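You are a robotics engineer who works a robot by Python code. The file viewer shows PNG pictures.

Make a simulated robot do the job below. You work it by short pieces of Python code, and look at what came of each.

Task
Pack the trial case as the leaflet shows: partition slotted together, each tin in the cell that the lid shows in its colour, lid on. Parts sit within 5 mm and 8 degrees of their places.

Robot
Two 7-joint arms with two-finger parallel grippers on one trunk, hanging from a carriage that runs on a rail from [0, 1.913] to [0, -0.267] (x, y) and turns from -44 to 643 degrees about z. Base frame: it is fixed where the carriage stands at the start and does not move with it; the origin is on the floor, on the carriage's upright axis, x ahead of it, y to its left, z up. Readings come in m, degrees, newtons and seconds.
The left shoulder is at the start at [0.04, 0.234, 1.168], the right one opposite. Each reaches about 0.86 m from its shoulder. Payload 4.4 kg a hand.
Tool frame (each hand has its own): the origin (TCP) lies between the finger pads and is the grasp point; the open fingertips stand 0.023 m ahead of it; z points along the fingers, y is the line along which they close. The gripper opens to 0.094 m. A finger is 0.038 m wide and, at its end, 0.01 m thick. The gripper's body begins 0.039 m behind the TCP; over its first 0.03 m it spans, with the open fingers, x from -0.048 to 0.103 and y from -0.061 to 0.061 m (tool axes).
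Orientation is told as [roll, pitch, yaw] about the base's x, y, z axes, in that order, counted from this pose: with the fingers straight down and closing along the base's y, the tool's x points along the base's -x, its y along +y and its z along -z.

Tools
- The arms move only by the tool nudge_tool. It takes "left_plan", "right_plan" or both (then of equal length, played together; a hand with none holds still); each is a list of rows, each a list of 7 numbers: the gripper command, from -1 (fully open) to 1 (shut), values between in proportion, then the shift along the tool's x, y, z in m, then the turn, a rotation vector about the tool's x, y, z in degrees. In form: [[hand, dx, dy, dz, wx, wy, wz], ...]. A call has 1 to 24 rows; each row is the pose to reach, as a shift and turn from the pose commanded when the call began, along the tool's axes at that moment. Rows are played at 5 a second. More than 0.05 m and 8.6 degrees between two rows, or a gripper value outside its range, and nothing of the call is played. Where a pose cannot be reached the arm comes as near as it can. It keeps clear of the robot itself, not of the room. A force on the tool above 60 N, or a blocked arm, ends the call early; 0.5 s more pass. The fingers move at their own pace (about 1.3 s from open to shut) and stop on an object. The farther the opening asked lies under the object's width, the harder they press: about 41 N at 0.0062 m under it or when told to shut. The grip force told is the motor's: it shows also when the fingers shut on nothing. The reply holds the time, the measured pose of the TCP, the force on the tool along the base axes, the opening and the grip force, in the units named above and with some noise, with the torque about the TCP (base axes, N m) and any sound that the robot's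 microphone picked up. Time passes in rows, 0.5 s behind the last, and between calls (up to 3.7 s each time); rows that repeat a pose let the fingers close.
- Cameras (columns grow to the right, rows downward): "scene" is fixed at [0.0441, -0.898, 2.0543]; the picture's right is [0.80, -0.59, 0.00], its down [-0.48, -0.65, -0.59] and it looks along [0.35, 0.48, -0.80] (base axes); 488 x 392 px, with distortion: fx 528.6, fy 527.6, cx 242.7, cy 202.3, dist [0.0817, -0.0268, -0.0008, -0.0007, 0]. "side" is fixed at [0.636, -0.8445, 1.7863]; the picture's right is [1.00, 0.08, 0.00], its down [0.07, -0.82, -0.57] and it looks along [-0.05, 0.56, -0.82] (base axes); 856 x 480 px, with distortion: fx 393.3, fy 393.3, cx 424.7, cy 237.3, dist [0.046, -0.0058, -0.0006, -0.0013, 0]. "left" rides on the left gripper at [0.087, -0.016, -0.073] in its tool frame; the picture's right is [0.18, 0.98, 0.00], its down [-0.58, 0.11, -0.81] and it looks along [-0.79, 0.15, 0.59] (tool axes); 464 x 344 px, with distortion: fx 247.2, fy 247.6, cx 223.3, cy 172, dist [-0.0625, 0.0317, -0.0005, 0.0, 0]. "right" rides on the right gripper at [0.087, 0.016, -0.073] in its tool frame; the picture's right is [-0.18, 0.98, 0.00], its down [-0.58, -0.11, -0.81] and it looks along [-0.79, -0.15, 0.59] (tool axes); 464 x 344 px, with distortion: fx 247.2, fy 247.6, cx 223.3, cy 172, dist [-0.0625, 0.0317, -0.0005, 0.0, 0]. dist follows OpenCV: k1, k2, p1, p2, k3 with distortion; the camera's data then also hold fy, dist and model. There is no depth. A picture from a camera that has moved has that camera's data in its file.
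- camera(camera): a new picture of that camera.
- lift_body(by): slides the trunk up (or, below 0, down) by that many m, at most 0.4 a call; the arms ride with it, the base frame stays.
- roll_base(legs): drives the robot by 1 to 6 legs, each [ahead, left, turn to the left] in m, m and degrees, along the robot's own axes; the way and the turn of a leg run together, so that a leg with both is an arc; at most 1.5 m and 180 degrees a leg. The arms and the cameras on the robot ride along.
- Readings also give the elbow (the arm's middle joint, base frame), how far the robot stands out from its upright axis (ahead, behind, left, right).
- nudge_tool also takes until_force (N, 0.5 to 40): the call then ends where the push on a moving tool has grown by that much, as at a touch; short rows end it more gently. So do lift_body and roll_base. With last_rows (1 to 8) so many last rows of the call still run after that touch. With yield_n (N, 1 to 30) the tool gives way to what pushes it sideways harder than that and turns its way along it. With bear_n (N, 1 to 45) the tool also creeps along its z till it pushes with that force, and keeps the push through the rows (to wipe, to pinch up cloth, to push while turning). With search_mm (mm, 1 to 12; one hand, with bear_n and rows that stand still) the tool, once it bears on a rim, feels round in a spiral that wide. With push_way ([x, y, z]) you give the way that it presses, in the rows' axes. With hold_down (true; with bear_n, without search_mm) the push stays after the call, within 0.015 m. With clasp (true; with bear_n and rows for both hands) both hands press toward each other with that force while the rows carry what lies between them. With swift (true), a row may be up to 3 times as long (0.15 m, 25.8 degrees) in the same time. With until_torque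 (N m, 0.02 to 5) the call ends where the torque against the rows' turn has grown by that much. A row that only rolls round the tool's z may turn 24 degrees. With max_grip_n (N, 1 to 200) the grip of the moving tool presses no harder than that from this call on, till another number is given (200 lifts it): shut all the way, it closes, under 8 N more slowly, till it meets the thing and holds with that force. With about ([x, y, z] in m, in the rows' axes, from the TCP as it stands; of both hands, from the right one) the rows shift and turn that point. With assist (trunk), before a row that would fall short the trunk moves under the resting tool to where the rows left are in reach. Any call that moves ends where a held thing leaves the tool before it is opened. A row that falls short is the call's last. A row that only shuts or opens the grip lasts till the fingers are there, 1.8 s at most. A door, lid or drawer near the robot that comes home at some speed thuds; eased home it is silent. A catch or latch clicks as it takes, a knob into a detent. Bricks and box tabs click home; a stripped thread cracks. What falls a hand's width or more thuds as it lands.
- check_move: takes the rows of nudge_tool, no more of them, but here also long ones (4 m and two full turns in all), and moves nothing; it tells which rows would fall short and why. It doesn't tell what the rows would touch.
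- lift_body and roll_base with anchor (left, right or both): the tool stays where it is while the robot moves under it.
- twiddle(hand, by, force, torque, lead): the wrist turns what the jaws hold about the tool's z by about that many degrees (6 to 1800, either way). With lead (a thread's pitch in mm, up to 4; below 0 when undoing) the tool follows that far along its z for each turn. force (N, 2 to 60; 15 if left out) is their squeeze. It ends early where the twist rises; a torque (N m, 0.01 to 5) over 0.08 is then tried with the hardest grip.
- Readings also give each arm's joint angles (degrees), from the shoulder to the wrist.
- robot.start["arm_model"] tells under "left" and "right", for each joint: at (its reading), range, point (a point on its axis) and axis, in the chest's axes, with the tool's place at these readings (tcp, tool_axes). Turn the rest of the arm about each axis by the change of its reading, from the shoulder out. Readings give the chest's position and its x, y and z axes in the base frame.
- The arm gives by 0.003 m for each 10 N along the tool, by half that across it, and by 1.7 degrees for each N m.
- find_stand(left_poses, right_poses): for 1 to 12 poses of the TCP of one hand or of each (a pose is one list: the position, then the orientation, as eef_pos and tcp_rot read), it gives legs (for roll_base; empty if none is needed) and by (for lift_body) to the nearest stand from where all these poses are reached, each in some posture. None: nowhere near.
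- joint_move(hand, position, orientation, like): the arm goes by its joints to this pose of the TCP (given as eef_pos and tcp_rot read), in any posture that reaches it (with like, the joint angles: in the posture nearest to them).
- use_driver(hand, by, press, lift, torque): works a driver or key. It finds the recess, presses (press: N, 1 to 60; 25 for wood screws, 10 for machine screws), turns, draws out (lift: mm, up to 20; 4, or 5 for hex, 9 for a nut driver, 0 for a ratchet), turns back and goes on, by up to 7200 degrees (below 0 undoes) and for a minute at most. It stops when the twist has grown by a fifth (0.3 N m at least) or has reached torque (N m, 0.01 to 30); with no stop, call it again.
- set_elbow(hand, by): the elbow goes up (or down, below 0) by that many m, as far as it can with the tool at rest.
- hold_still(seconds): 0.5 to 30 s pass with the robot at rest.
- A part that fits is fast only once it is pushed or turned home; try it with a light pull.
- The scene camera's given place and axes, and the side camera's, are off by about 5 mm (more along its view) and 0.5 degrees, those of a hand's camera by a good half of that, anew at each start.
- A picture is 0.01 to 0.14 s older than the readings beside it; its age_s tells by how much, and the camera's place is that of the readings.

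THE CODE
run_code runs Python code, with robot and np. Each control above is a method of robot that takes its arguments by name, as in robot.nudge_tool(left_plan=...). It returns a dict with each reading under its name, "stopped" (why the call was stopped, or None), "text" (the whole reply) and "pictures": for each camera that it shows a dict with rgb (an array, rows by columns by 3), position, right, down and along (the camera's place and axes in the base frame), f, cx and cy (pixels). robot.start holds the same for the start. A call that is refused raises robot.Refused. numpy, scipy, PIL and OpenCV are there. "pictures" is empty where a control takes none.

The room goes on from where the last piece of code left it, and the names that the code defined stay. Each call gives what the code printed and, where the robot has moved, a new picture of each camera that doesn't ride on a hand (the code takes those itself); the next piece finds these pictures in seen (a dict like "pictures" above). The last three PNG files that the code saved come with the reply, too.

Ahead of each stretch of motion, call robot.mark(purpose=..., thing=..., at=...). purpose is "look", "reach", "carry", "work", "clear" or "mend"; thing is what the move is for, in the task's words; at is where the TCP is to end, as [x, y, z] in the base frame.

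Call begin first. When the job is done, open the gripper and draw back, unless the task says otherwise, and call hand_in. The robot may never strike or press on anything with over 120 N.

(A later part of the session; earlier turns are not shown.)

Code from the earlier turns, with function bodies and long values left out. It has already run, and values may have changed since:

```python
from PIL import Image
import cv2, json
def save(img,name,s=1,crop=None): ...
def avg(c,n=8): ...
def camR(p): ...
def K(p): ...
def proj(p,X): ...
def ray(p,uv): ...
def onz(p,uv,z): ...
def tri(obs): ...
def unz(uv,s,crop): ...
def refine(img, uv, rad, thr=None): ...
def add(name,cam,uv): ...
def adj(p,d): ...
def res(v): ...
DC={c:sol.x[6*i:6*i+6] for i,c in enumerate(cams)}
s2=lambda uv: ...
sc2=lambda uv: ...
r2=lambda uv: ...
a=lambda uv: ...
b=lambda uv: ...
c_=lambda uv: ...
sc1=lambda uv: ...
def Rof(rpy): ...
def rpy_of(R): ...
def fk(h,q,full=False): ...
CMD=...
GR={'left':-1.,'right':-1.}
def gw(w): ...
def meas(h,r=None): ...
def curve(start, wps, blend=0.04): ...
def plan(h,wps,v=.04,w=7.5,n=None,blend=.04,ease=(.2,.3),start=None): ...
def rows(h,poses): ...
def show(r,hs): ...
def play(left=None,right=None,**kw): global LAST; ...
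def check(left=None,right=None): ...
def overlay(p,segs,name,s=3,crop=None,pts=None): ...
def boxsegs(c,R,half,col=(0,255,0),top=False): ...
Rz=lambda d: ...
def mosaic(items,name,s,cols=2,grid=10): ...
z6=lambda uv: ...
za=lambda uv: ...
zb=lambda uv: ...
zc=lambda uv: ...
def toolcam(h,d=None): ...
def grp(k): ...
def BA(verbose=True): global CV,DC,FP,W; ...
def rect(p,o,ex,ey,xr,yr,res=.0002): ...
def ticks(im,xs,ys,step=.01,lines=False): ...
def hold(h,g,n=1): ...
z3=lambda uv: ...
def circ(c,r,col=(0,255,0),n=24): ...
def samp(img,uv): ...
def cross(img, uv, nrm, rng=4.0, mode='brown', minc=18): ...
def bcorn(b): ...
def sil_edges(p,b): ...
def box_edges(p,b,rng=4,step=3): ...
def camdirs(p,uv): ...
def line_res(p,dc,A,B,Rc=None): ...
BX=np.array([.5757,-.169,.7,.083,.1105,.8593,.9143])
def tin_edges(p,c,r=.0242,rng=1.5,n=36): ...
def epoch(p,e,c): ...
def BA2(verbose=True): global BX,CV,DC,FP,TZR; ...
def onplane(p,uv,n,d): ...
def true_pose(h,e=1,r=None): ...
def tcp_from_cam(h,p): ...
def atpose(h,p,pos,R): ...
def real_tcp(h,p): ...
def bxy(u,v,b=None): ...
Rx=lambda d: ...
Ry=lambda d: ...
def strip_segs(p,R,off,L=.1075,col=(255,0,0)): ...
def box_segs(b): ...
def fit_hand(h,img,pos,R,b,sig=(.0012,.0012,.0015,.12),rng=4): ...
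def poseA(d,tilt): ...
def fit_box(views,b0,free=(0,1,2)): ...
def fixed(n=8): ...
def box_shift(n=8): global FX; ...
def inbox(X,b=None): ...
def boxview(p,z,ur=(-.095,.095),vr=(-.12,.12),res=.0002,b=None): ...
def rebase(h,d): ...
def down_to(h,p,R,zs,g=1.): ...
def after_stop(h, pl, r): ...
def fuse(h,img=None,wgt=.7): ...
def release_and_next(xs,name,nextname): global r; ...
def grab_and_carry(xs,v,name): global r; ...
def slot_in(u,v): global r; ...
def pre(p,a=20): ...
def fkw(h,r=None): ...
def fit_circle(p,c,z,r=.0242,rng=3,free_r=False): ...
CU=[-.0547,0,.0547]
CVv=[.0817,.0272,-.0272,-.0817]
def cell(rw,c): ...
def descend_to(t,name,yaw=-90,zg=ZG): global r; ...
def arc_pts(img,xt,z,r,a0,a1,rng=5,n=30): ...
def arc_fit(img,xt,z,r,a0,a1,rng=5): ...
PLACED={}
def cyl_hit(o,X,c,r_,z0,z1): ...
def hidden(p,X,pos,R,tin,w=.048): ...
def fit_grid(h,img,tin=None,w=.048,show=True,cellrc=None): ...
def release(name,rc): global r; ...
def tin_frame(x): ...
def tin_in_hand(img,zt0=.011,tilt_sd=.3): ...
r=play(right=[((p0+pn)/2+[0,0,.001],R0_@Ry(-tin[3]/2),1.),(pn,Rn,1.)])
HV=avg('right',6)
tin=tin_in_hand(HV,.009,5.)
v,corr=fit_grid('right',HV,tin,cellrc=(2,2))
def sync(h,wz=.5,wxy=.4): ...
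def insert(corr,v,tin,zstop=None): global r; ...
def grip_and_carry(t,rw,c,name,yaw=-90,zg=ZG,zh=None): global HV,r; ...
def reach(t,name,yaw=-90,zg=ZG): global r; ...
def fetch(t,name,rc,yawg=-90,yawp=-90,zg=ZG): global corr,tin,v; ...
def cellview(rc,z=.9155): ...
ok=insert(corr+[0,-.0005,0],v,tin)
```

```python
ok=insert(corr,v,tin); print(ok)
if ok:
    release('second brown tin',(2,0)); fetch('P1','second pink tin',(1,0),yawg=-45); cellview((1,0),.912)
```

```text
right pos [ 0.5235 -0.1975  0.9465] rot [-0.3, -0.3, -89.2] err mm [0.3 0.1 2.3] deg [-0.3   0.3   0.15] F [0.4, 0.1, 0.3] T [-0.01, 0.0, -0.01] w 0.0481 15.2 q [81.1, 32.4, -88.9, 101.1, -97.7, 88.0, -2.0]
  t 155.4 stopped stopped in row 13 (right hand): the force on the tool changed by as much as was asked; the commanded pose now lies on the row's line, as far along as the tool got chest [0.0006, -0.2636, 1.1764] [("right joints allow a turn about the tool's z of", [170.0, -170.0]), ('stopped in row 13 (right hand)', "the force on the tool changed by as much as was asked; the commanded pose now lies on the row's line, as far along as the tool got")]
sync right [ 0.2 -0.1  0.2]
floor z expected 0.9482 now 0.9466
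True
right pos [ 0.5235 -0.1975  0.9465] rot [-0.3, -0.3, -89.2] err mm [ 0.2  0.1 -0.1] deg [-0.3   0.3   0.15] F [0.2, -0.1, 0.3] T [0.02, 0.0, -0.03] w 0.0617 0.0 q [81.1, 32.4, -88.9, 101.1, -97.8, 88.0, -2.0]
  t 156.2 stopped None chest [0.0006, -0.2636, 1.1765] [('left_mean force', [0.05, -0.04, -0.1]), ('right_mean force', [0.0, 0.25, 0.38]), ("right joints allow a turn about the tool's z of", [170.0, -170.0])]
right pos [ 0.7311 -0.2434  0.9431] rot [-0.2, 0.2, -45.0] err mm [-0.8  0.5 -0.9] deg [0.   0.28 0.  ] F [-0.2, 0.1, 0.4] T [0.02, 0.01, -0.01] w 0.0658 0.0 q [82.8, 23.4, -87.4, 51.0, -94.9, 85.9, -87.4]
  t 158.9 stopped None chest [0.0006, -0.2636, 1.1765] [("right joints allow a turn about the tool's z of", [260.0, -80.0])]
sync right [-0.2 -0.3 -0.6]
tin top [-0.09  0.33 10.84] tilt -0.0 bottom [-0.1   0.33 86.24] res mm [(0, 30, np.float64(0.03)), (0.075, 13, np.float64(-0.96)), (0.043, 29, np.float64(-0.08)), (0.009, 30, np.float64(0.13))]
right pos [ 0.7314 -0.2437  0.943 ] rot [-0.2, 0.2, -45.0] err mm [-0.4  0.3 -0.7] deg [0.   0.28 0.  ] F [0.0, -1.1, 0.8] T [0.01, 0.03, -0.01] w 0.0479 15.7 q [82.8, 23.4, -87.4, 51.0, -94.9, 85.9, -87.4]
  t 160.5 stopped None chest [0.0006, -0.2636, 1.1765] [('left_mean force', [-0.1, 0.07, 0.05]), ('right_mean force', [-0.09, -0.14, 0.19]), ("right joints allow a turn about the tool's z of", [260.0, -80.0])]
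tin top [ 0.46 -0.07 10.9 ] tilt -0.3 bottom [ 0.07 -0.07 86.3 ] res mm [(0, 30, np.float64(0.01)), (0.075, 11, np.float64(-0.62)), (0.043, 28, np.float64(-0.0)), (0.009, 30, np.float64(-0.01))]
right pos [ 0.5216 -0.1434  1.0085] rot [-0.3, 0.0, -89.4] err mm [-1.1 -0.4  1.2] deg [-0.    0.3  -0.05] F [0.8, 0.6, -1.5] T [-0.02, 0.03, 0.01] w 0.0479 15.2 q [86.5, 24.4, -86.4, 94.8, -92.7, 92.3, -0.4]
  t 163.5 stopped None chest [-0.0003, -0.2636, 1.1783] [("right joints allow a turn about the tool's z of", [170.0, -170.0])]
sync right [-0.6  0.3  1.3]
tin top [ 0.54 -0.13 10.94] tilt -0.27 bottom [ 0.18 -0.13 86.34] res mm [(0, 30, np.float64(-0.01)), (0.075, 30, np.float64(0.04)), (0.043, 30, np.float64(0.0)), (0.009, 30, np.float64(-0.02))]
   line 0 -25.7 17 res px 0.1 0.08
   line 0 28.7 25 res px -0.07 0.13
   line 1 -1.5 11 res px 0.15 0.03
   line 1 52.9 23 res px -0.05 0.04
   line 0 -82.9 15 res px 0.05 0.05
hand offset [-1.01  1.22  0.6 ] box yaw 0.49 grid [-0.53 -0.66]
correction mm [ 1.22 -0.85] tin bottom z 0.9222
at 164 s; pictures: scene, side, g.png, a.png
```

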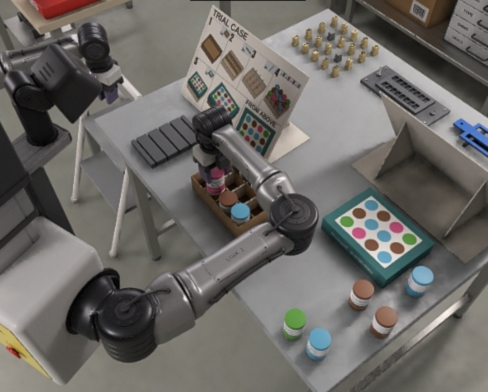

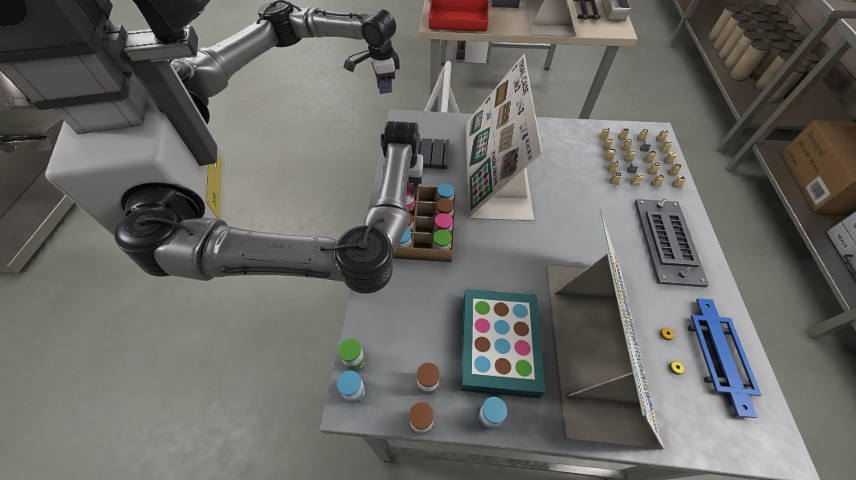

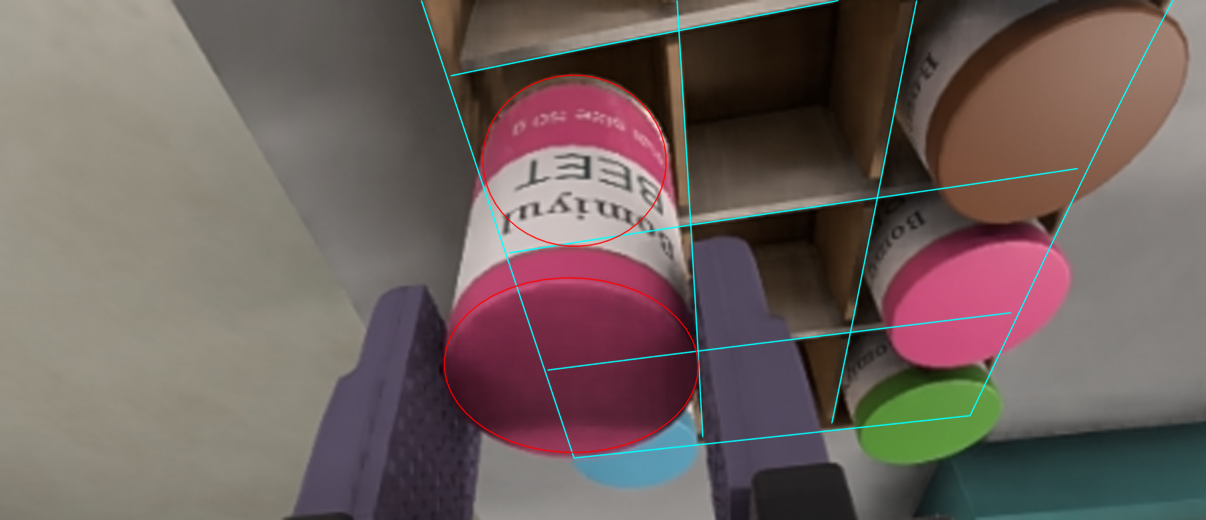

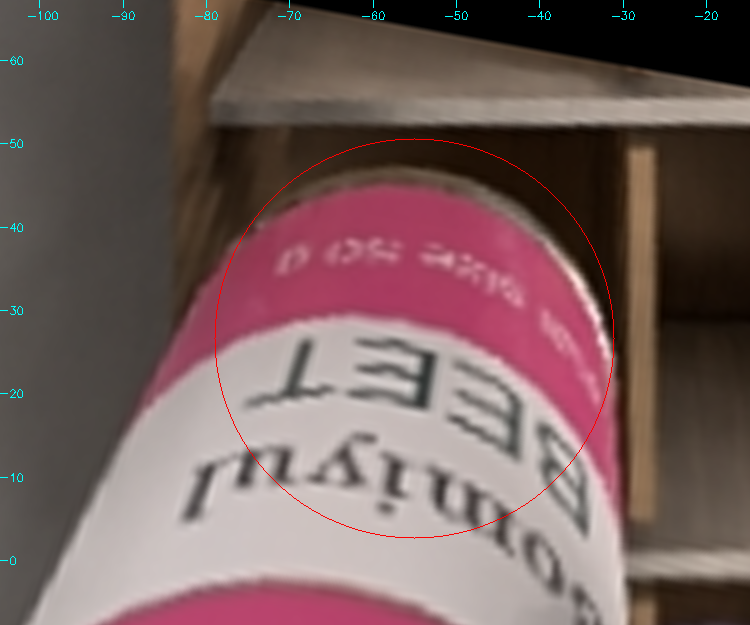

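```python
_plan=plan
def plan(h,wps,**kw):
    pl=_plan(h,wps,**kw)
    if len(pl)>24: kw['v']=.049; pl=_plan(h,wps,**kw)
    if len(pl)>24: kw['ease']=(.15,.25); pl=_plan(h,wps,**kw)
    return pl
ok=insert(corr,v,tin); print(ok)
if ok:
    release('second pink tin',(1,0)); fetch('G2','second green tin',(0,0)); cellview((0,0),.9155)
```

```text
right pos [ 0.5245 -0.1449  0.9479] rot [-0.3, 0.0, -89.4] err mm [ 0.9 -1.2  4.2] deg [-0.    0.3  -0.05] F [-0.2, -0.3, 0.2] T [0.02, 0.0, -0.01] w 0.0479 15.3 q [81.5, 24.4, -89.2, 93.6, -97.6, 87.7, -1.4]
  t 167.7 stopped stopped in row 14 (right hand): the force on the tool changed by as much as was asked; the commanded pose now lies on the row's line, as far along as the tool got chest [-0.0002, -0.2636, 1.1782] [("right joints allow a turn about the tool's z of", [170.0, -170.0]), ('stopped in row 14 (right hand)', "the force on the tool changed by as much as was asked; the commanded pose now lies on the row's line, as far along as the tool got")]
sync right [ 0.6 -0.8 -0.3]
floor z expected 0.9477 now 0.9478
True
right pos [ 0.5245 -0.1443  0.9472] rot [-0.3, 0.0, -89.4] err mm [ 0.6 -0.3 -0.6] deg [-0.    0.3  -0.05] F [0.6, -0.6, 0.9] T [0.01, -0.02, 0.0] w 0.0621 0.1 q [81.5, 24.3, -89.2, 93.4, -97.6, 87.7, -1.5]
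  t 168.4 stopped None chest [-0.0002, -0.2636, 1.1782] [('left_mean force', [-0.02, 0.13, 0.11]), ('right_mean force', [0.15, -0.35, 0.36]), ("right joints allow a turn about the tool's z of", [170.0, -170.0])]
right pos [ 0.4465 -0.5657  0.946 ] rot [-0.3, 0.0, -89.8] err mm [-0.5 -0.4  2. ] deg [-0.   0.3  0.2] F [-0.5, -0.2, -0.4] T [-0.01, 0.0, 0.02] w 0.0662 0.1 q [74.3, 93.2, -88.6, 130.7, -98.5, 78.9, -31.9]
  t 172.1 stopped None chest [-0.0003, -0.2635, 1.1782] [("right joints allow a turn about the tool's z of", [200.0, -140.0])]
sync right [ 0.4 -0.2  1.7]
tin top [ 0.31 -1.25 14.51] tilt -0.0 bottom [ 0.3  -1.25 89.91] res mm [(0, 30, np.float64(0.0)), (0.075, 27, np.float64(-0.21)), (0.043, 30, np.float64(0.0)), (0.009, 30, np.float64(0.03))]
right pos [ 0.4466 -0.5657  0.946 ] rot [-0.2, 0.0, -89.8] err mm [-0.6 -0.3  1.1] deg [-0.   0.2  0.2] F [-0.6, -0.1, 0.0] T [-0.02, -0.01, -0.03] w 0.048 15.2 q [74.3, 93.2, -88.6, 130.7, -98.5, 78.9, -31.9]
  t 173.9 stopped None chest [-0.0002, -0.2636, 1.1782] [('left_mean force', [0.01, 0.08, -0.08]), ('right_mean force', [0.0, -0.02, 0.12]), ("right joints allow a turn about the tool's z of", [200.0, -140.0])]
tin top [ 0.14 -0.1  12.93] tilt -0.07 bottom [ 0.06 -0.1  88.33] res mm [(0, 30, np.float64(-0.01)), (0.075, 24, np.float64(0.03)), (0.043, 30, np.float64(-0.01)), (0.009, 30, np.float64(0.02))]
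right pos [ 0.5226 -0.0867  1.0094] rot [-0.2, 0.1, -89.4] err mm [0.5 1.5 0.1] deg [ 0.1   0.2  -0.05] F [0.0, 0.0, -0.1] T [0.0, -0.02, 0.0] w 0.048 15.4 q [86.8, 15.9, -86.2, 85.4, -93.1, 92.5, -1.3]
  t 178.7 stopped None chest [-0.0004, -0.2637, 1.1764] [("right joints allow a turn about the tool's z of", [170.0, -170.0])]
sync right [ 1.   0.9 -0. ]
tin top [ 0.22 -0.09 12.82] tilt -0.07 bottom [ 0.13 -0.09 88.22] res mm [(0, 30, np.float64(-0.03)), (0.075, 30, np.float64(0.04)), (0.043, 30, np.float64(0.0)), (0.009, 30, np.float64(0.02))]
   line 0 -25.7 9 res px 0.32 0.07
   line 0 28.7 21 res px -0.06 0.12
   line 1 52.9 9 res px -0.01 0.05
   line 0 -82.9 7 res px -0.11 0.13
hand offset [0.72 1.73 0.58] box yaw 0.65 grid [ 0.11 -0.66]
correction mm [-1.   -1.69] tin bottom z 0.9217
at 179 s; pictures: scene, side, g.png, a.png
```

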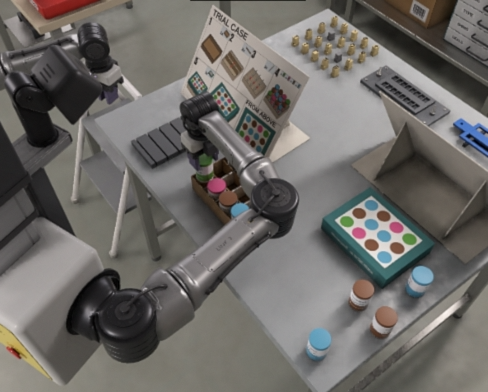

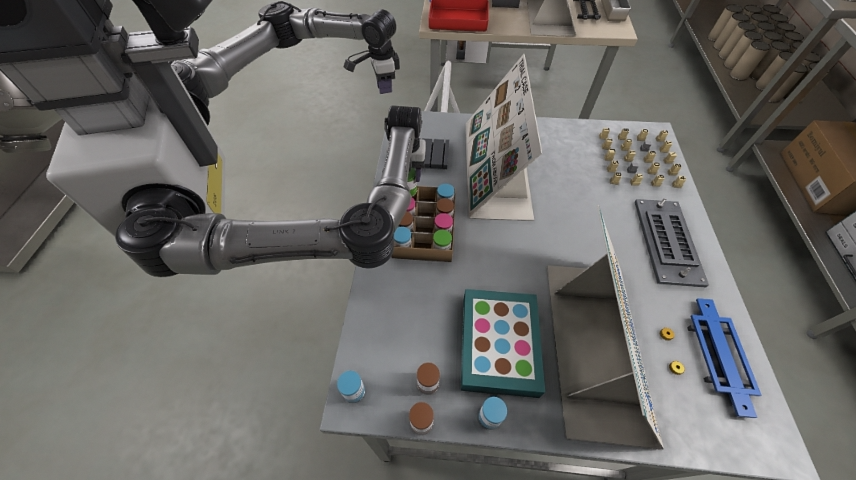

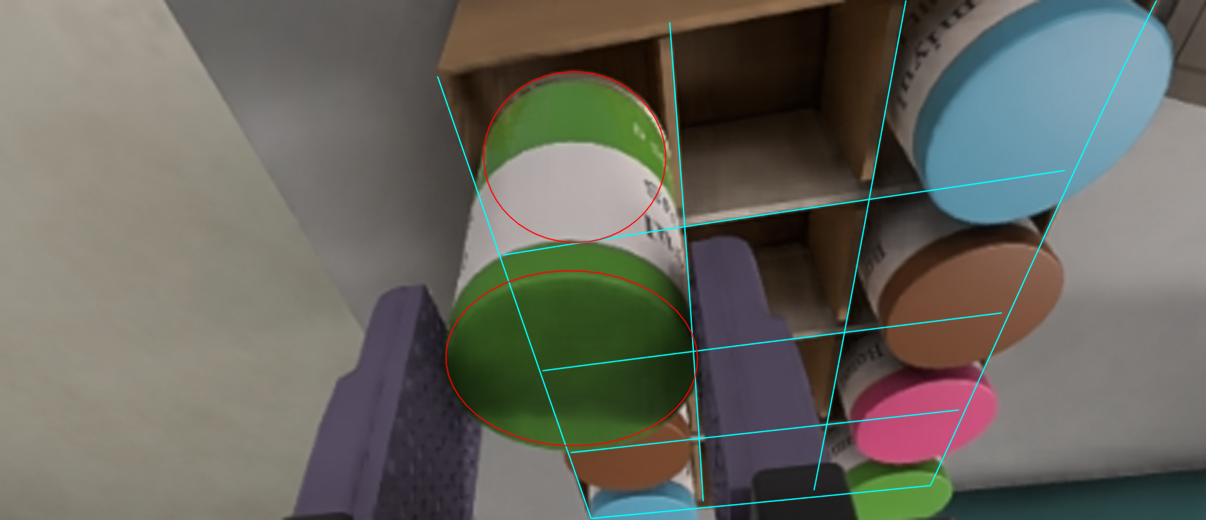

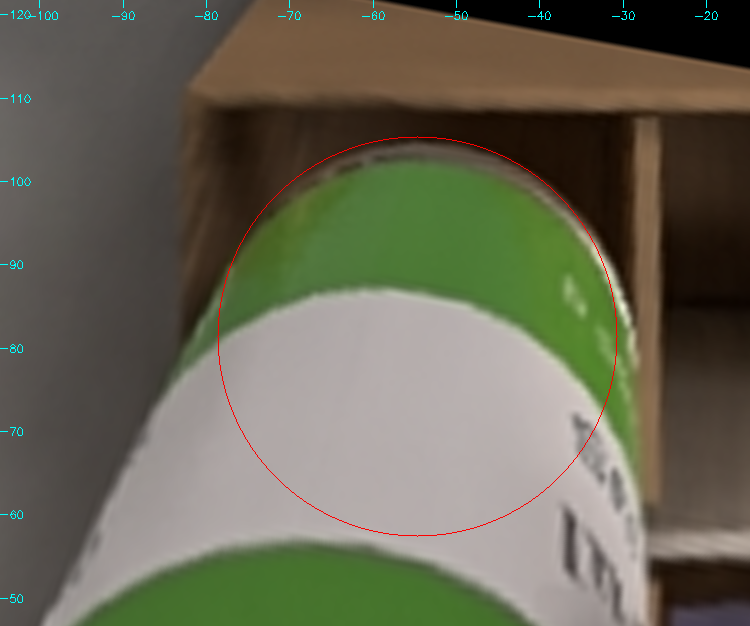

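```python
ok=insert(corr+[0,.0007,0],v,tin); print(ok)
ZS=.9465
if ok:
    release('second green tin',(0,0)); fetch('N3','third brown tin',(3,1),zg=ZS); cellview((3,1),.912)
```

```text
right pos [ 0.5208 -0.0897  0.95  ] rot [-0.2, 0.1, -89.3] err mm [-0.7 -0.9  4.4] deg [0.1  0.2  0.05] F [0.0, -0.1, 0.2] T [-0.03, 0.02, 0.02] w 0.048 15.1 q [82.1, 15.8, -89.0, 84.9, -97.2, 88.1, -1.6]
  t 182.7 stopped stopped in row 14 (right hand): the force on the tool changed by as much as was asked; the commanded pose now lies on the row's line, as far along as the tool got chest [-0.0003, -0.2637, 1.1763] [("right joints allow a turn about the tool's z of", [180.0, -170.0]), ('stopped in row 14 (right hand)', "the force on the tool changed by as much as was asked; the commanded pose now lies on the row's line, as far along as the tool got")]
sync right [-0.6  0.4 -0.2]
floor z expected 0.9496 now 0.9499
True
right pos [ 0.5208 -0.0897  0.9499] rot [-0.2, 0.1, -89.4] err mm [-0.5 -1.  -0. ] deg [ 0.1   0.2  -0.05] F [-0.2, -0.5, 0.2] T [0.02, 0.01, 0.0] w 0.0618 0.0 q [82.1, 15.8, -89.0, 84.8, -97.3, 88.1, -1.6]
  t 183.5 stopped None chest [-0.0003, -0.2637, 1.1764] [('left_mean force', [-0.08, 0.11, 0.21]), ('right_mean force', [-0.01, 0.13, 0.15]), ("right joints allow a turn about the tool's z of", [180.0, -170.0])]
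right pos [ 0.6229 -0.6041  0.9451] rot [0.1, 0.0, -89.8] err mm [-0.6 -0.4 -1.4] deg [ 0.  -0.1  0.2] F [-0.1, -0.9, -0.1] T [0.01, 0.01, 0.01] w 0.0658 0.0 q [76.0, 77.2, -84.3, 93.3, -93.7, 82.2, -54.1]
  t 187.9 stopped None chest [-0.0003, -0.2633, 1.1771] [("right joints allow a turn about the tool's z of", [220.0, -110.0])]
sync right [-0.7 -0.8 -1.6]
tin top [ 0.42 -0.49 12.63] tilt -0.0 bottom [ 0.42 -0.49 88.03] res mm [(0, 30, np.float64(-0.0)), (0.075, 23, np.float64(0.03)), (0.043, 30, np.float64(0.02)), (0.009, 30, np.float64(-0.03))]
right pos [ 0.6231 -0.6043  0.9451] rot [-0.2, 0.1, -90.1] err mm [-0.1 -0.3 -0.6] deg [ 0.1  0.2 -0.1] F [0.4, 0.0, 0.7] T [-0.02, 0.01, -0.01] w 0.0479 16.1 q [76.0, 77.1, -84.2, 93.1, -93.4, 82.3, -53.8]
  t 189.9 stopped None chest [-0.0003, -0.2633, 1.177] [('left_mean force', [0.01, -0.07, 0.14]), ('right_mean force', [0.14, 0.2, 0.14]), ("right joints allow a turn about the tool's z of", [220.0, -110.0])]
tin top [ 0.33 -0.19 12.28] tilt -0.03 bottom [ 0.29 -0.19 87.68] res mm [(0, 30, np.float64(-0.03)), (0.075, 23, np.float64(-0.01)), (0.043, 30, np.float64(0.01)), (0.009, 30, np.float64(-0.01))]
right pos [ 0.5794 -0.2514  1.0092] rot [-0.1, 0.0, -89.4] err mm [ 0.8 -0.2  0.5] deg [-0.    0.1  -0.05] F [-0.2, 0.5, -1.0] T [-0.02, -0.03, 0.0] w 0.0479 15.9 q [85.6, 38.9, -84.8, 97.2, -93.0, 92.9, -12.5]
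  t 193.6 stopped None chest [0.0003, -0.2637, 1.1772] [("right joints allow a turn about the tool's z of", [180.0, -160.0])]
sync right [0.4 0.1 0.2]
tin top [ 0.38 -0.19 12.23] tilt -0.01 bottom [ 0.36 -0.19 87.63] res mm [(0, 30, np.float64(-0.01)), (0.075, 30, np.float64(0.02)), (0.043, 30, np.float64(-0.0)), (0.009, 30, np.float64(-0.0))]
   line 1 -55.9 15 res px 0.01 0.12
   line 0 82.9 6 res px -0.0 0.03
hand offset [ 0.26  1.63 -0.04] box yaw 0.62 grid [-0.2  -0.66]
correction mm [-0.47 -1.27] tin bottom z 0.9211
at 194 s; pictures: scene, side, g.png, a.png
```

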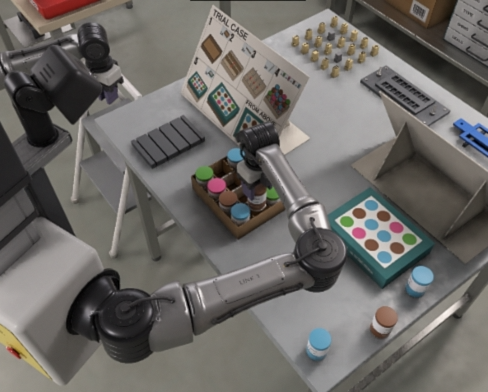

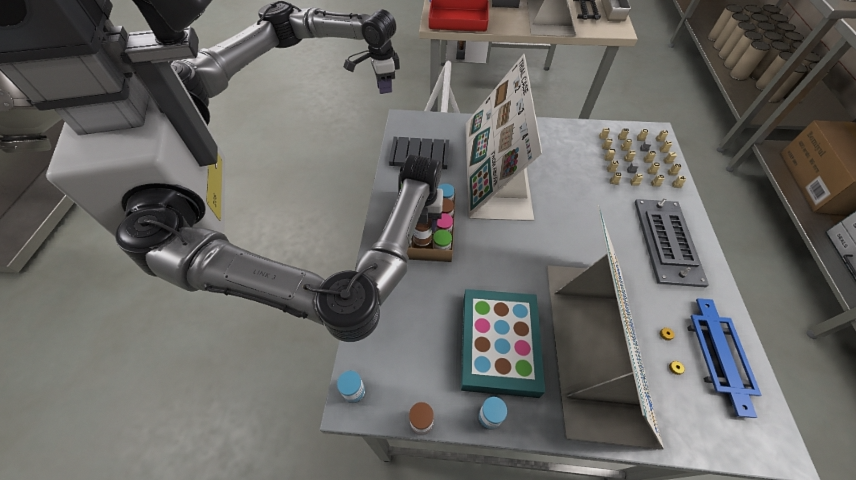

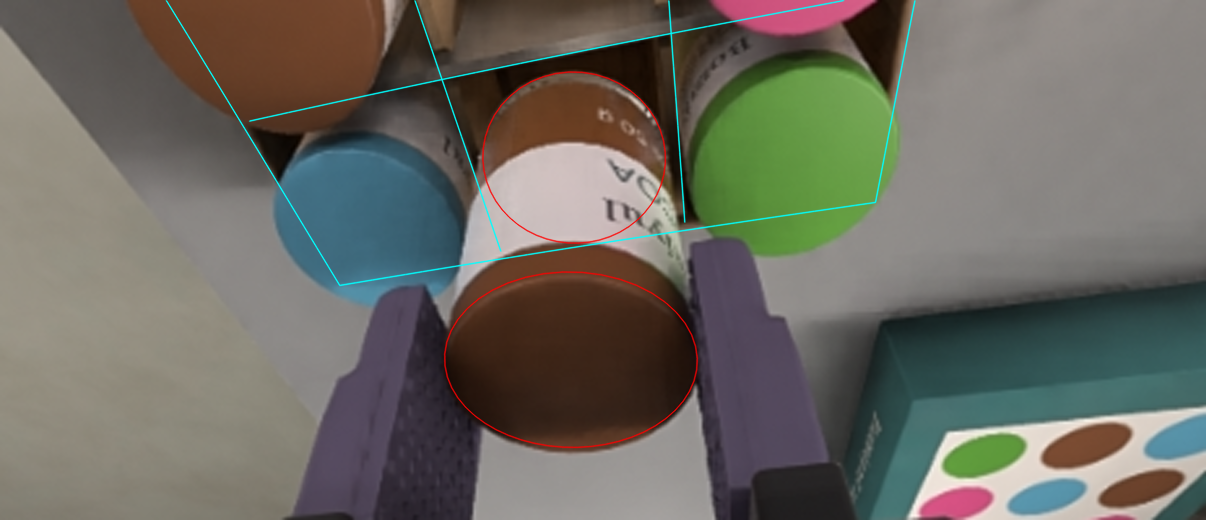

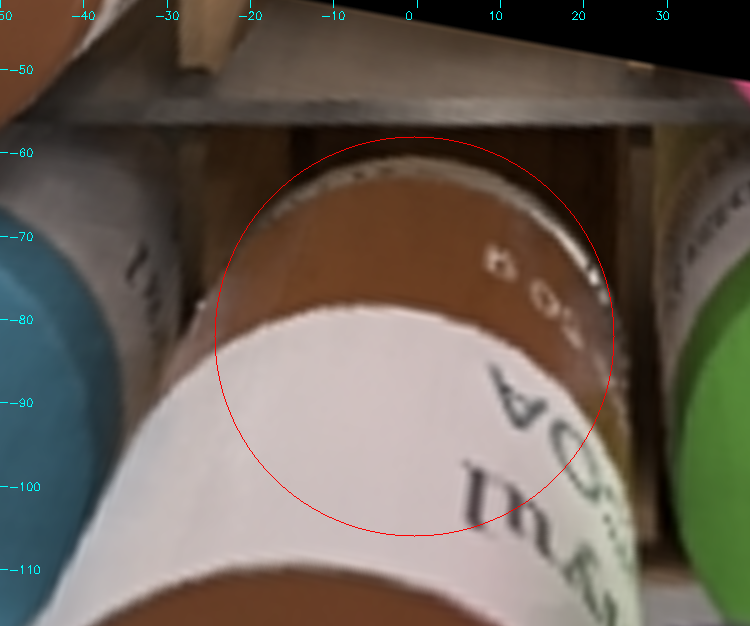

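```python
ZST=.9615
ok=insert(corr+[.0002,-.0003,0],v,tin,zstop=ZST-v[2]); print(ok)
I=avg('right',4); save(I,'r.png',2.5,(0,0,464,220)); tin_in_hand(I,.012,2)
```

```text
right pos [ 0.5798 -0.2526  0.9622] rot [0.0, 0.1, -89.4] err mm [1.3 0.1 0.7] deg [ 0.1   0.   -0.05] F [-0.9, 0.5, 0.5] T [0.01, -0.02, -0.02] w 0.0479 15.9 q [81.7, 39.0, -86.4, 96.8, -96.6, 89.1, -13.0]
  t 196.7 stopped stopped in row 8 (right hand): the force on the tool changed by as much as was asked; the commanded pose now lies on the row's line, as far along as the tool got chest [0.0004, -0.2637, 1.1772] [("right joints allow a turn about the tool's z of", [180.0, -160.0]), ('stopped in row 8 (right hand)', "the force on the tool changed by as much as was asked; the commanded pose now lies on the row's line, as far along as the tool got")]
sync right [0.8 0.1 0.8]
floor z expected 0.9497 now 0.9626
True
tin top [ 0.43 -0.21 12.14] tilt 0.11 bottom [ 0.58 -0.21 87.54] res mm [(0, 30, np.float64(-0.02)), (0.075, 3, np.float64(-0.41)), (0.043, 30, np.float64(-0.1)), (0.009, 30, np.float64(-0.03))]
at 197 s; pictures: scene, side, r.png
```

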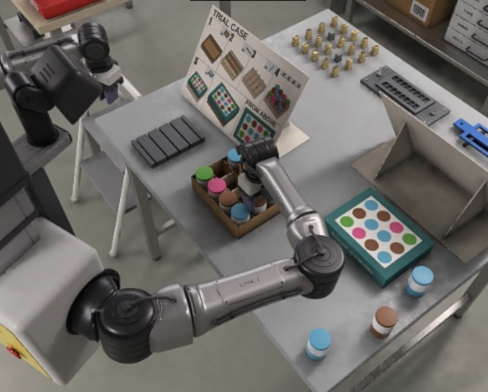

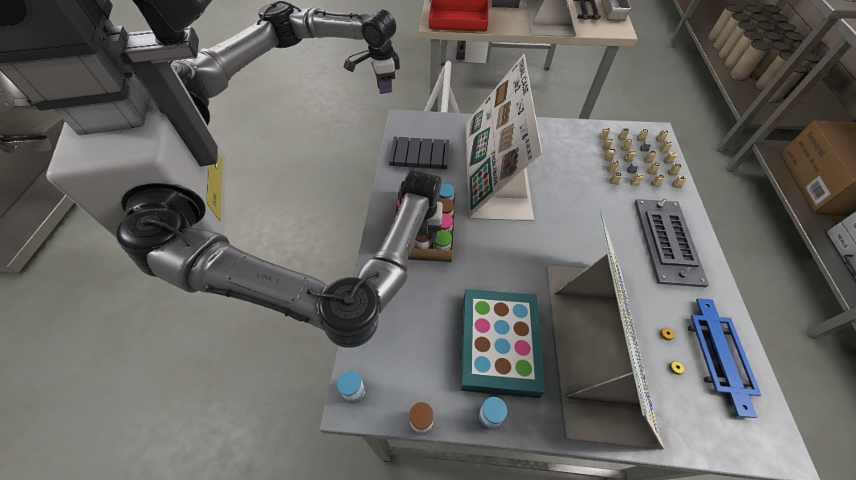

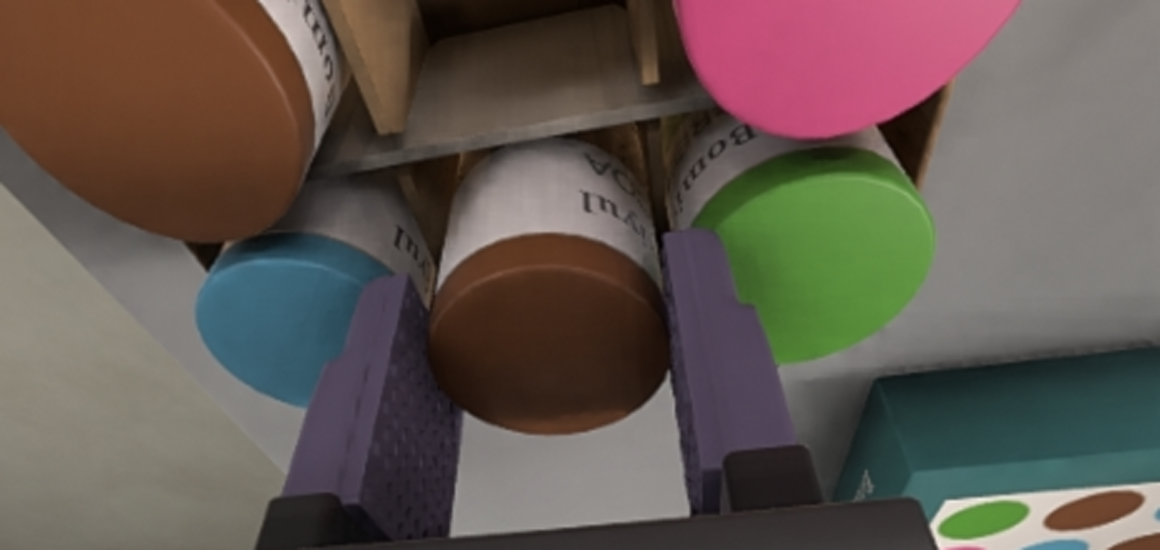

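```python
def release(name,rc,up=0.):
    global r
    PLACED[rc]=name; p,R=CMD['right']; p=p+[0,0,up]
    robot.mark(purpose='clear',thing=name,at=p.tolist())
    r=play(right=[(p,R,GR['right'])]*(1 if up else 0)+[(p,R,gw(.056))])
release('third brown tin',(3,1),.001)
I=avg('right',4); save(I,'r.png',2,(0,0,464,220)); print(r['text'][-200:])
HOFF=np.array([0,.0012,0]); ZST=.9635
fetch('B3','third blue tin',(2,1),zg=ZS); cellview((2,1),.912)
```

```text
right pos [ 0.5797 -0.2538  0.9644] rot [0.0, 0.1, -89.4] err mm [ 0.9 -1.1  0.8] deg [ 0.1   0.   -0.05] F [0.2, -0.3, -0.1] T [0.0, 0.02, -0.02] w 0.0558 0.1 q [81.8, 39.2, -86.3, 96.9, -96.5, 89.1, -13.1]
  t 197.6 stopped None chest [0.0004, -0.2637, 1.1772] [("right joints allow a turn about the tool's z of", [180.0, -160.0])]
t x, y, heading: [0.0042, -0.2646, 19.9]
stands out: [0.617, 0.094, 0.581, 0.518]
chest position: [0.0004, -0.2637, 1.1772]
chest axes: [[0.9399, 0.3414, 0.0], [-0.3414, 0.9399, 0.0], [0.0, 0.0, 1.0]]
right pos [ 0.4588 -0.6336  0.9502] rot [-0.2, -0.2, -89.9] err mm [-1.3  0.5  3.7] deg [-0.2  0.2  0.1] F [0.1, 0.2, -0.4] T [0.0, 0.02, 0.01] w 0.0673 0.1 q [75.5, 100.4, -89.1, 124.4, -95.5, 77.8, -45.6]
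  t 201.3 stopped None chest [0.0005, -0.263, 1.1759] [("right joints allow a turn about the tool's z of", [210.0, -120.0])]
sync right [-1.2  0.1  3.8]
tin top [-0.19  0.12 16.23] tilt -0.0 bottom [-0.19  0.12 91.63] res mm [(0, 30, np.float64(-0.01)), (0.075, 26, np.float64(-0.19)), (0.043, 30, np.float64(0.0)), (0.009, 30, np.float64(-0.01))]
right pos [ 0.4589 -0.6335  0.9503] rot [-0.4, -0.2, -90.0] err mm [-0.7  0.5  1.9] deg [-0.2  0.4 -0. ] F [0.4, 0.2, -0.1] T [-0.03, 0.01, 0.06] w 0.0477 15.8 q [75.4, 100.3, -89.0, 124.4, -95.5, 77.9, -45.3]
  t 202.9 stopped None chest [0.0005, -0.263, 1.1759] [('left_mean force', [-0.07, -0.18, -0.05]), ('right_mean force', [0.01, -0.03, 0.09]), ("right joints allow a turn about the tool's z of", [210.0, -120.0])]
tin top [-0.34 -0.07 16.33] tilt -0.01 bottom [-0.35 -0.07 91.73] res mm [(0, 30, np.float64(-0.01)), (0.075, 28, np.float64(-0.21)), (0.043, 30, np.float64(0.02)), (0.009, 30, np.float64(-0.01))]
right pos [ 0.5783 -0.1969  1.0123] rot [-0.3, 0.0, -89.2] err mm [ 0.4  0.1 -0.4] deg [-0.    0.3   0.15] F [0.0, 0.2, -0.2] T [0.03, -0.01, 0.01] w 0.0477 15.1 q [84.5, 30.6, -82.5, 90.6, -94.5, 94.8, -11.3]
  t 207.5 stopped None chest [-0.0015, -0.2647, 1.1773] [("right joints allow a turn about the tool's z of", [180.0, -160.0])]
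sync right [ 1.6  0.9 -1. ]
tin top [-0.22 -0.11 16.23] tilt -0.04 bottom [-0.27 -0.11 91.63] res mm [(0, 30, np.float64(-0.01)), (0.075, 30, np.float64(0.09)), (0.043, 30, np.float64(-0.0)), (0.009, 30, np.float64(-0.02))]
   line 1 -1.5 16 res px 0.01 0.05
   line 0 82.9 12 res px -0.01 0.12
hand offset [-0.05  1.85 -0.07] box yaw 0.63 grid [-0.2  -0.66]
correction mm [-0.54 -1.15] tin bottom z 0.9205
at 207 s; pictures: scene, side, r.png, g.png, a.png
```

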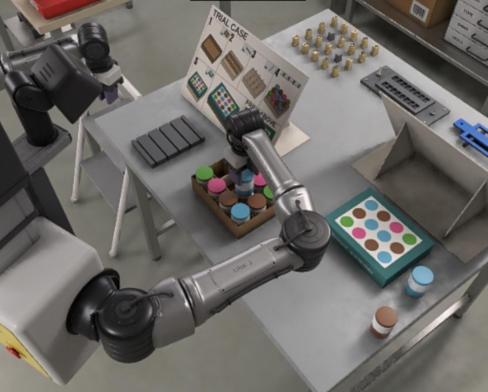

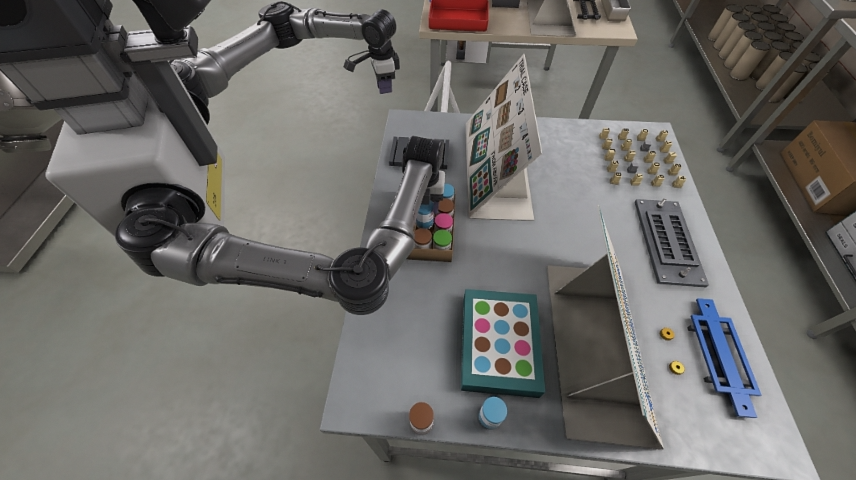

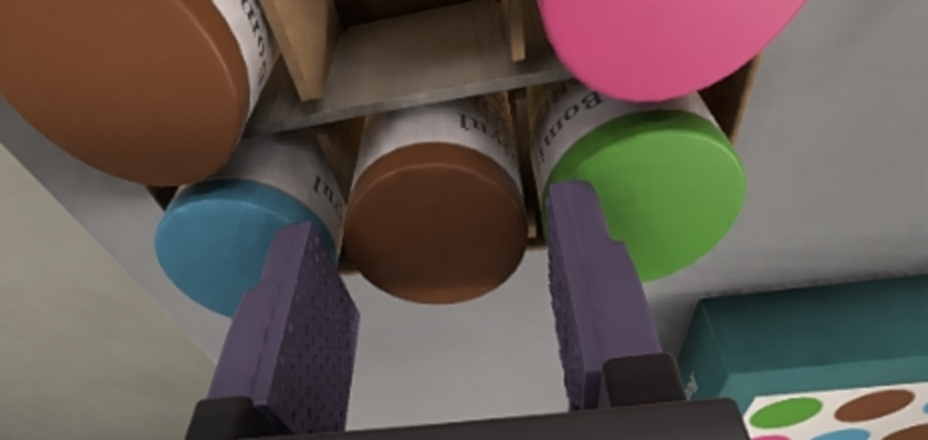

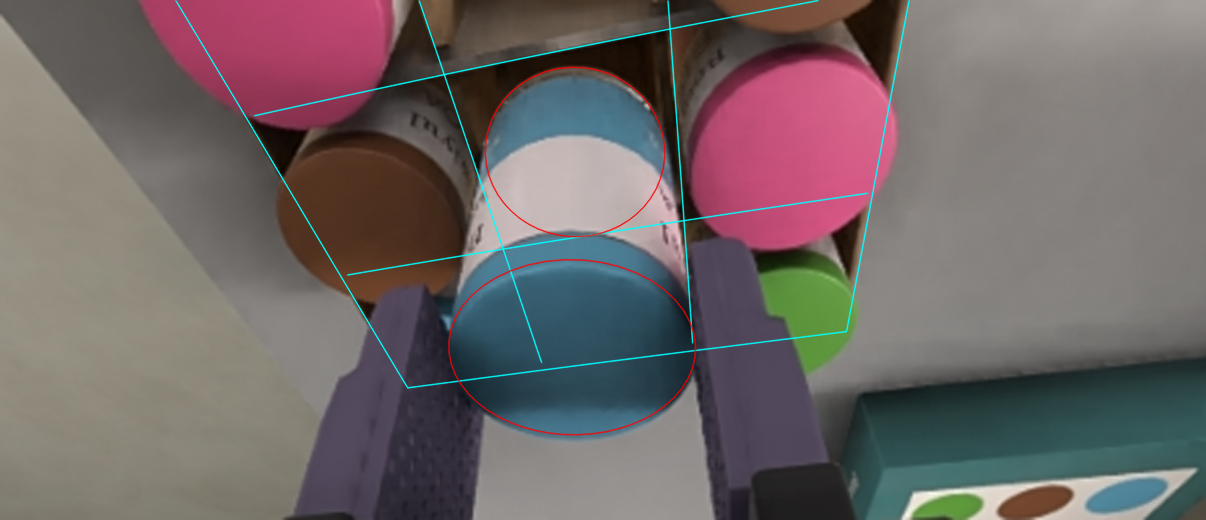

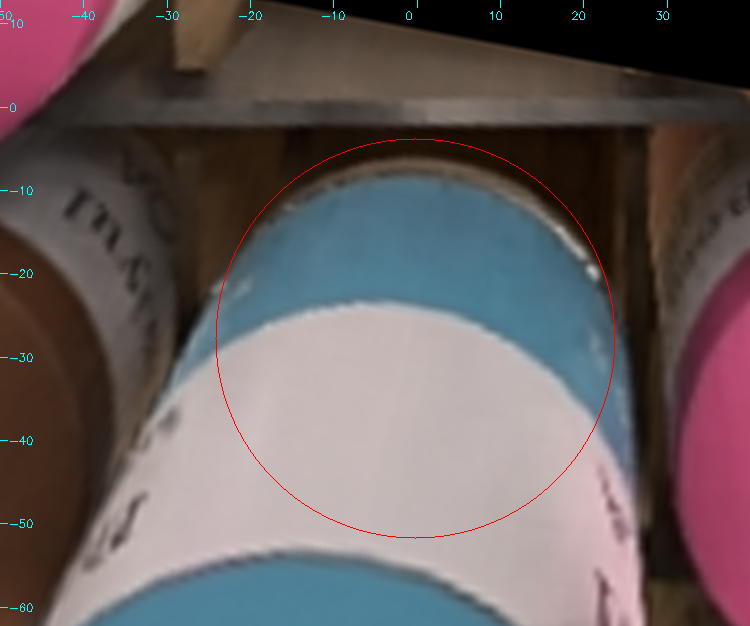

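```python
ok=insert(corr+[-.0004,0,0],v,tin,zstop=ZST-v[2]); print(ok)
if ok:
    release('third blue tin',(2,1),.001 if r['stopped'] else 0); 
    I=avg('right',4); save(I,'r.png',2,(0,0,464,220))
    HOFF=np.array([0.0003,.0017,0])
    fetch('B4','fourth blue tin',(1,1),zg=ZS); cellview((1,1),.912)
```

```text
right pos [ 0.5784 -0.1985  0.9625] rot [-0.2, 0.0, -89.2] err mm [ 0.8 -0.7 -1.1] deg [-0.    0.2   0.15] F [0.1, 0.4, -0.5] T [0.0, 0.02, -0.04] w 0.0477 15.4 q [80.5, 30.9, -84.3, 90.8, -97.9, 91.0, -11.5]
  t 210.3 stopped None chest [-0.0014, -0.2647, 1.1773] [("right joints allow a turn about the tool's z of", [180.0, -160.0])]
sync right [-0.3 -0.3 -0.7]
floor z expected 0.9537 now 0.9632
True
right pos [ 0.5783 -0.1985  0.9625] rot [-0.3, 0.0, -89.2] err mm [ 0.9 -0.5 -0.7] deg [-0.    0.3   0.15] F [-0.1, 0.4, -0.1] T [-0.01, 0.01, -0.02] w 0.0558 0.1 q [80.5, 30.9, -84.3, 90.7, -97.9, 91.0, -11.5]
  t 211.0 stopped None chest [-0.0014, -0.2647, 1.1773] [('left_mean force', [0.31, 0.07, -0.11]), ('right_mean force', [-0.21, 0.19, -0.1]), ("right joints allow a turn about the tool's z of", [180.0, -160.0])]
right pos [ 0.7631 -0.6628  0.947 ] rot [-0.1, -0.2, -90.1] err mm [ 0.3 -2.   0.5] deg [-0.2  0.1 -0.1] F [0.0, 0.1, 0.0] T [0.01, 0.01, 0.01] w 0.0655 0.1 q [78.6, 55.3, -80.0, 41.4, -94.8, 85.7, -84.1]
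  t 215.2 stopped None chest [-0.0015, -0.2646, 1.1777] [("right joints allow a turn about the tool's z of", [250.0, -80.0])]
sync right [ 0.  -1.5  0. ]
tin top [ 0.72 -1.04 13.77] tilt -0.0 bottom [ 0.72 -1.04 89.17] res mm [(0, 30, np.float64(0.01)), (0.075, 21, np.float64(-0.44)), (0.043, 29, np.float64(-0.02)), (0.009, 30, np.float64(0.06))]
right pos [ 0.7632 -0.6629  0.9478] rot [-0.1, -0.1, -90.1] err mm [ 0.4 -1.5  1.3] deg [-0.1  0.1 -0.1] F [-0.3, 0.1, -0.3] T [-0.02, -0.02, -0.01] w 0.0478 15.8 q [78.6, 55.4, -80.0, 41.6, -94.8, 85.7, -84.1]
  t 216.9 stopped None chest [-0.0014, -0.2647, 1.1777] [('left_mean force', [-0.01, -0.07, 0.22]), ('right_mean force', [-0.01, -0.07, 0.13]), ("right joints allow a turn about the tool's z of", [250.0, -80.0])]
tin top [-1.09 -0.39 16.47] tilt -3.12 bottom [-5.19 -0.39 91.76] res mm [(0, 30, np.float64(-0.04)), (0.075, 8, np.float64(1.36)), (0.043, 25, np.float64(-0.59)), (0.009, 30, np.float64(0.05))]
right pos [ 0.5769 -0.1386  1.0127] rot [-0.2, 0.0, -89.4] err mm [-0.3 -0.3 -0.1] deg [-0.    0.2  -0.05] F [-1.1, 0.1, -0.6] T [0.04, -0.01, 0.0] w 0.0478 15.6 q [85.5, 21.9, -83.1, 82.6, -94.6, 94.6, -10.3]
  t 222.1 stopped None chest [-0.0005, -0.2638, 1.1749] [("right joints allow a turn about the tool's z of", [180.0, -160.0])]
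sync right [ 0.1  0.7 -0.4]
tin top [ 1.14 -0.07 13.61] tilt -0.21 bottom [ 0.87 -0.07 89.  ] res mm [(0, 30, np.float64(0.02)), (0.075, 25, np.float64(0.01)), (0.043, 30, np.float64(-0.0)), (0.009, 30, np.float64(0.01))]
   line 0 -28.7 6 res px 0.04 0.03
   line 1 52.9 9 res px 0.02 0.06
   line 0 82.9 12 res px -0.01 0.07
hand offset [-0.59  1.35 -0.05] box yaw 0.65 grid [-0.17 -0.66]
correction mm [ 0.62 -6.05] tin bottom z 0.9235
at 222 s; pictures: scene, side, r.png, g.png, a.png
```

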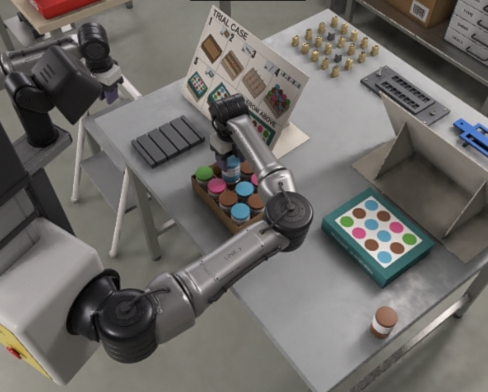

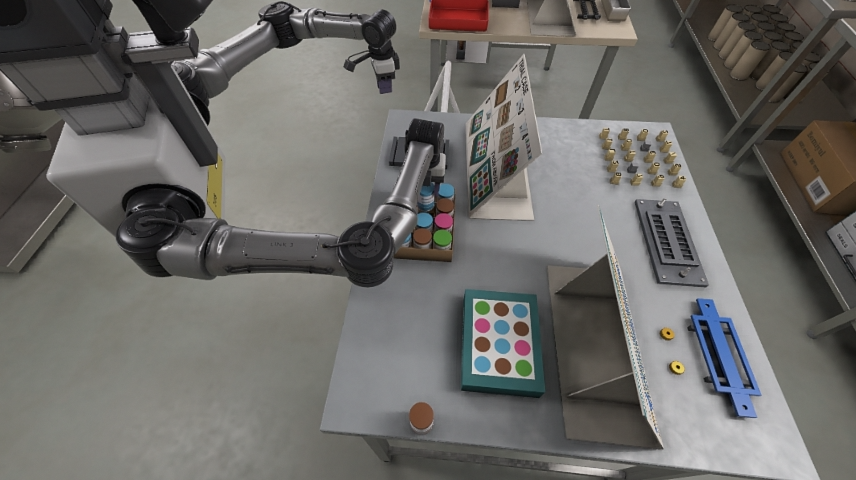

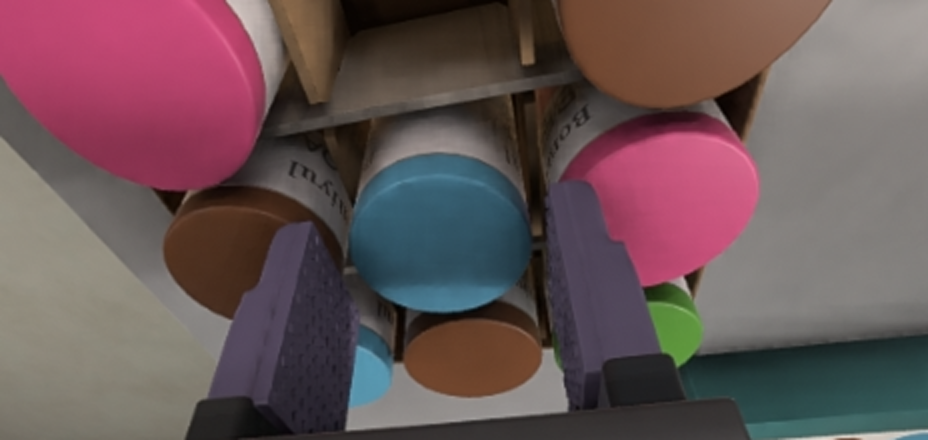

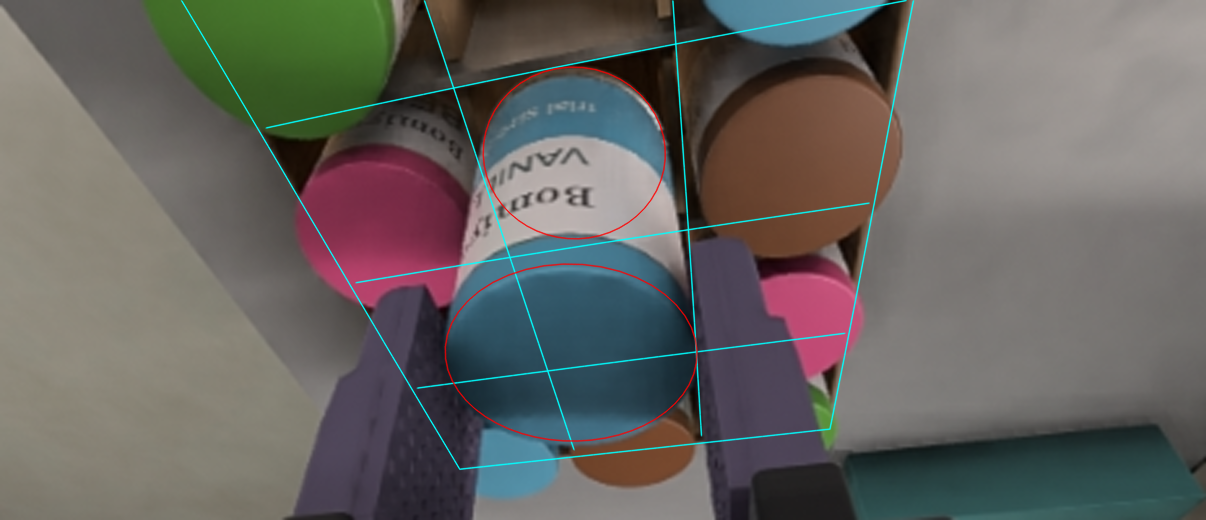

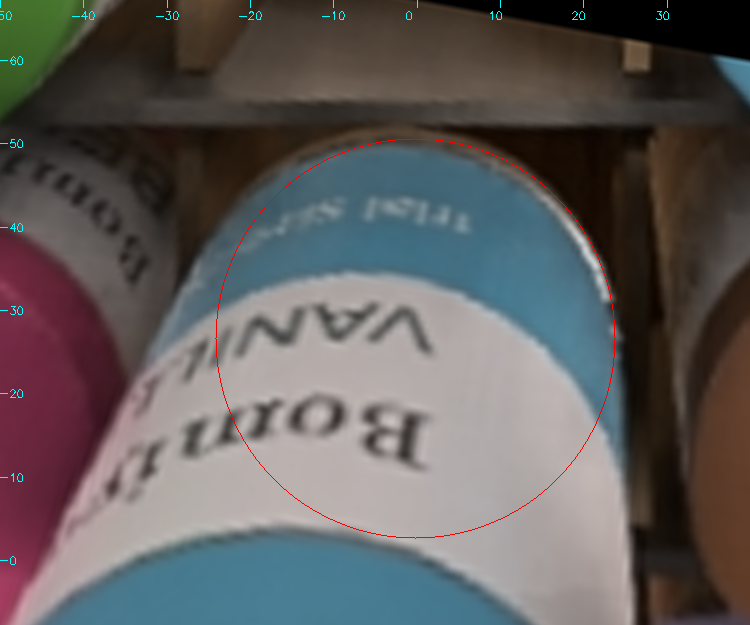

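```python
p0,Rr=CMD['right']; c2=corr+[-.0003,.0002,0]
r=play(right=[(p0+c2*.6+[0,0,-.0015],Rr,1.),(p0+c2+[0,0,-.004],Rr,1.)])
HV=avg('right',6); tin=tin_in_hand(HV,.0136,.5); v,corr=fit_grid('right',HV,tin,cellrc=(1,1)); cellview((1,1),.912)
```

```text
right pos [ 0.5776 -0.1434  1.0082] rot [-0.2, 0.0, -89.4] err mm [ 0.   0.5 -0.4] deg [-0.    0.2  -0.05] F [0.6, 0.9, -1.6] T [0.04, 0.0, 0.02] w 0.0478 15.6 q [85.0, 22.8, -83.3, 83.7, -94.9, 94.3, -10.2]
  t 223.7 stopped None chest [-0.0005, -0.2638, 1.1749] [("right joints allow a turn about the tool's z of", [180.0, -160.0])]
tin top [ 1.16 -0.05 13.59] tilt -0.22 bottom [ 0.87 -0.05 88.99] res mm [(0, 30, np.float64(0.03)), (0.075, 30, np.float64(0.05)), (0.043, 30, np.float64(-0.0)), (0.009, 30, np.float64(0.0))]
   line 0 -28.7 4 res px -0.03 0.03
   line 1 52.9 20 res px 0.02 0.06
   line 0 82.9 9 res px 0.07 0.02
hand offset [-1.26  1.55 -0.33] box yaw 0.64 grid [-0.27 -0.66]
correction mm [ 0.86 -0.4 ] tin bottom z 0.9192
at 224 s; pictures: scene, side, g.png, a.png
```

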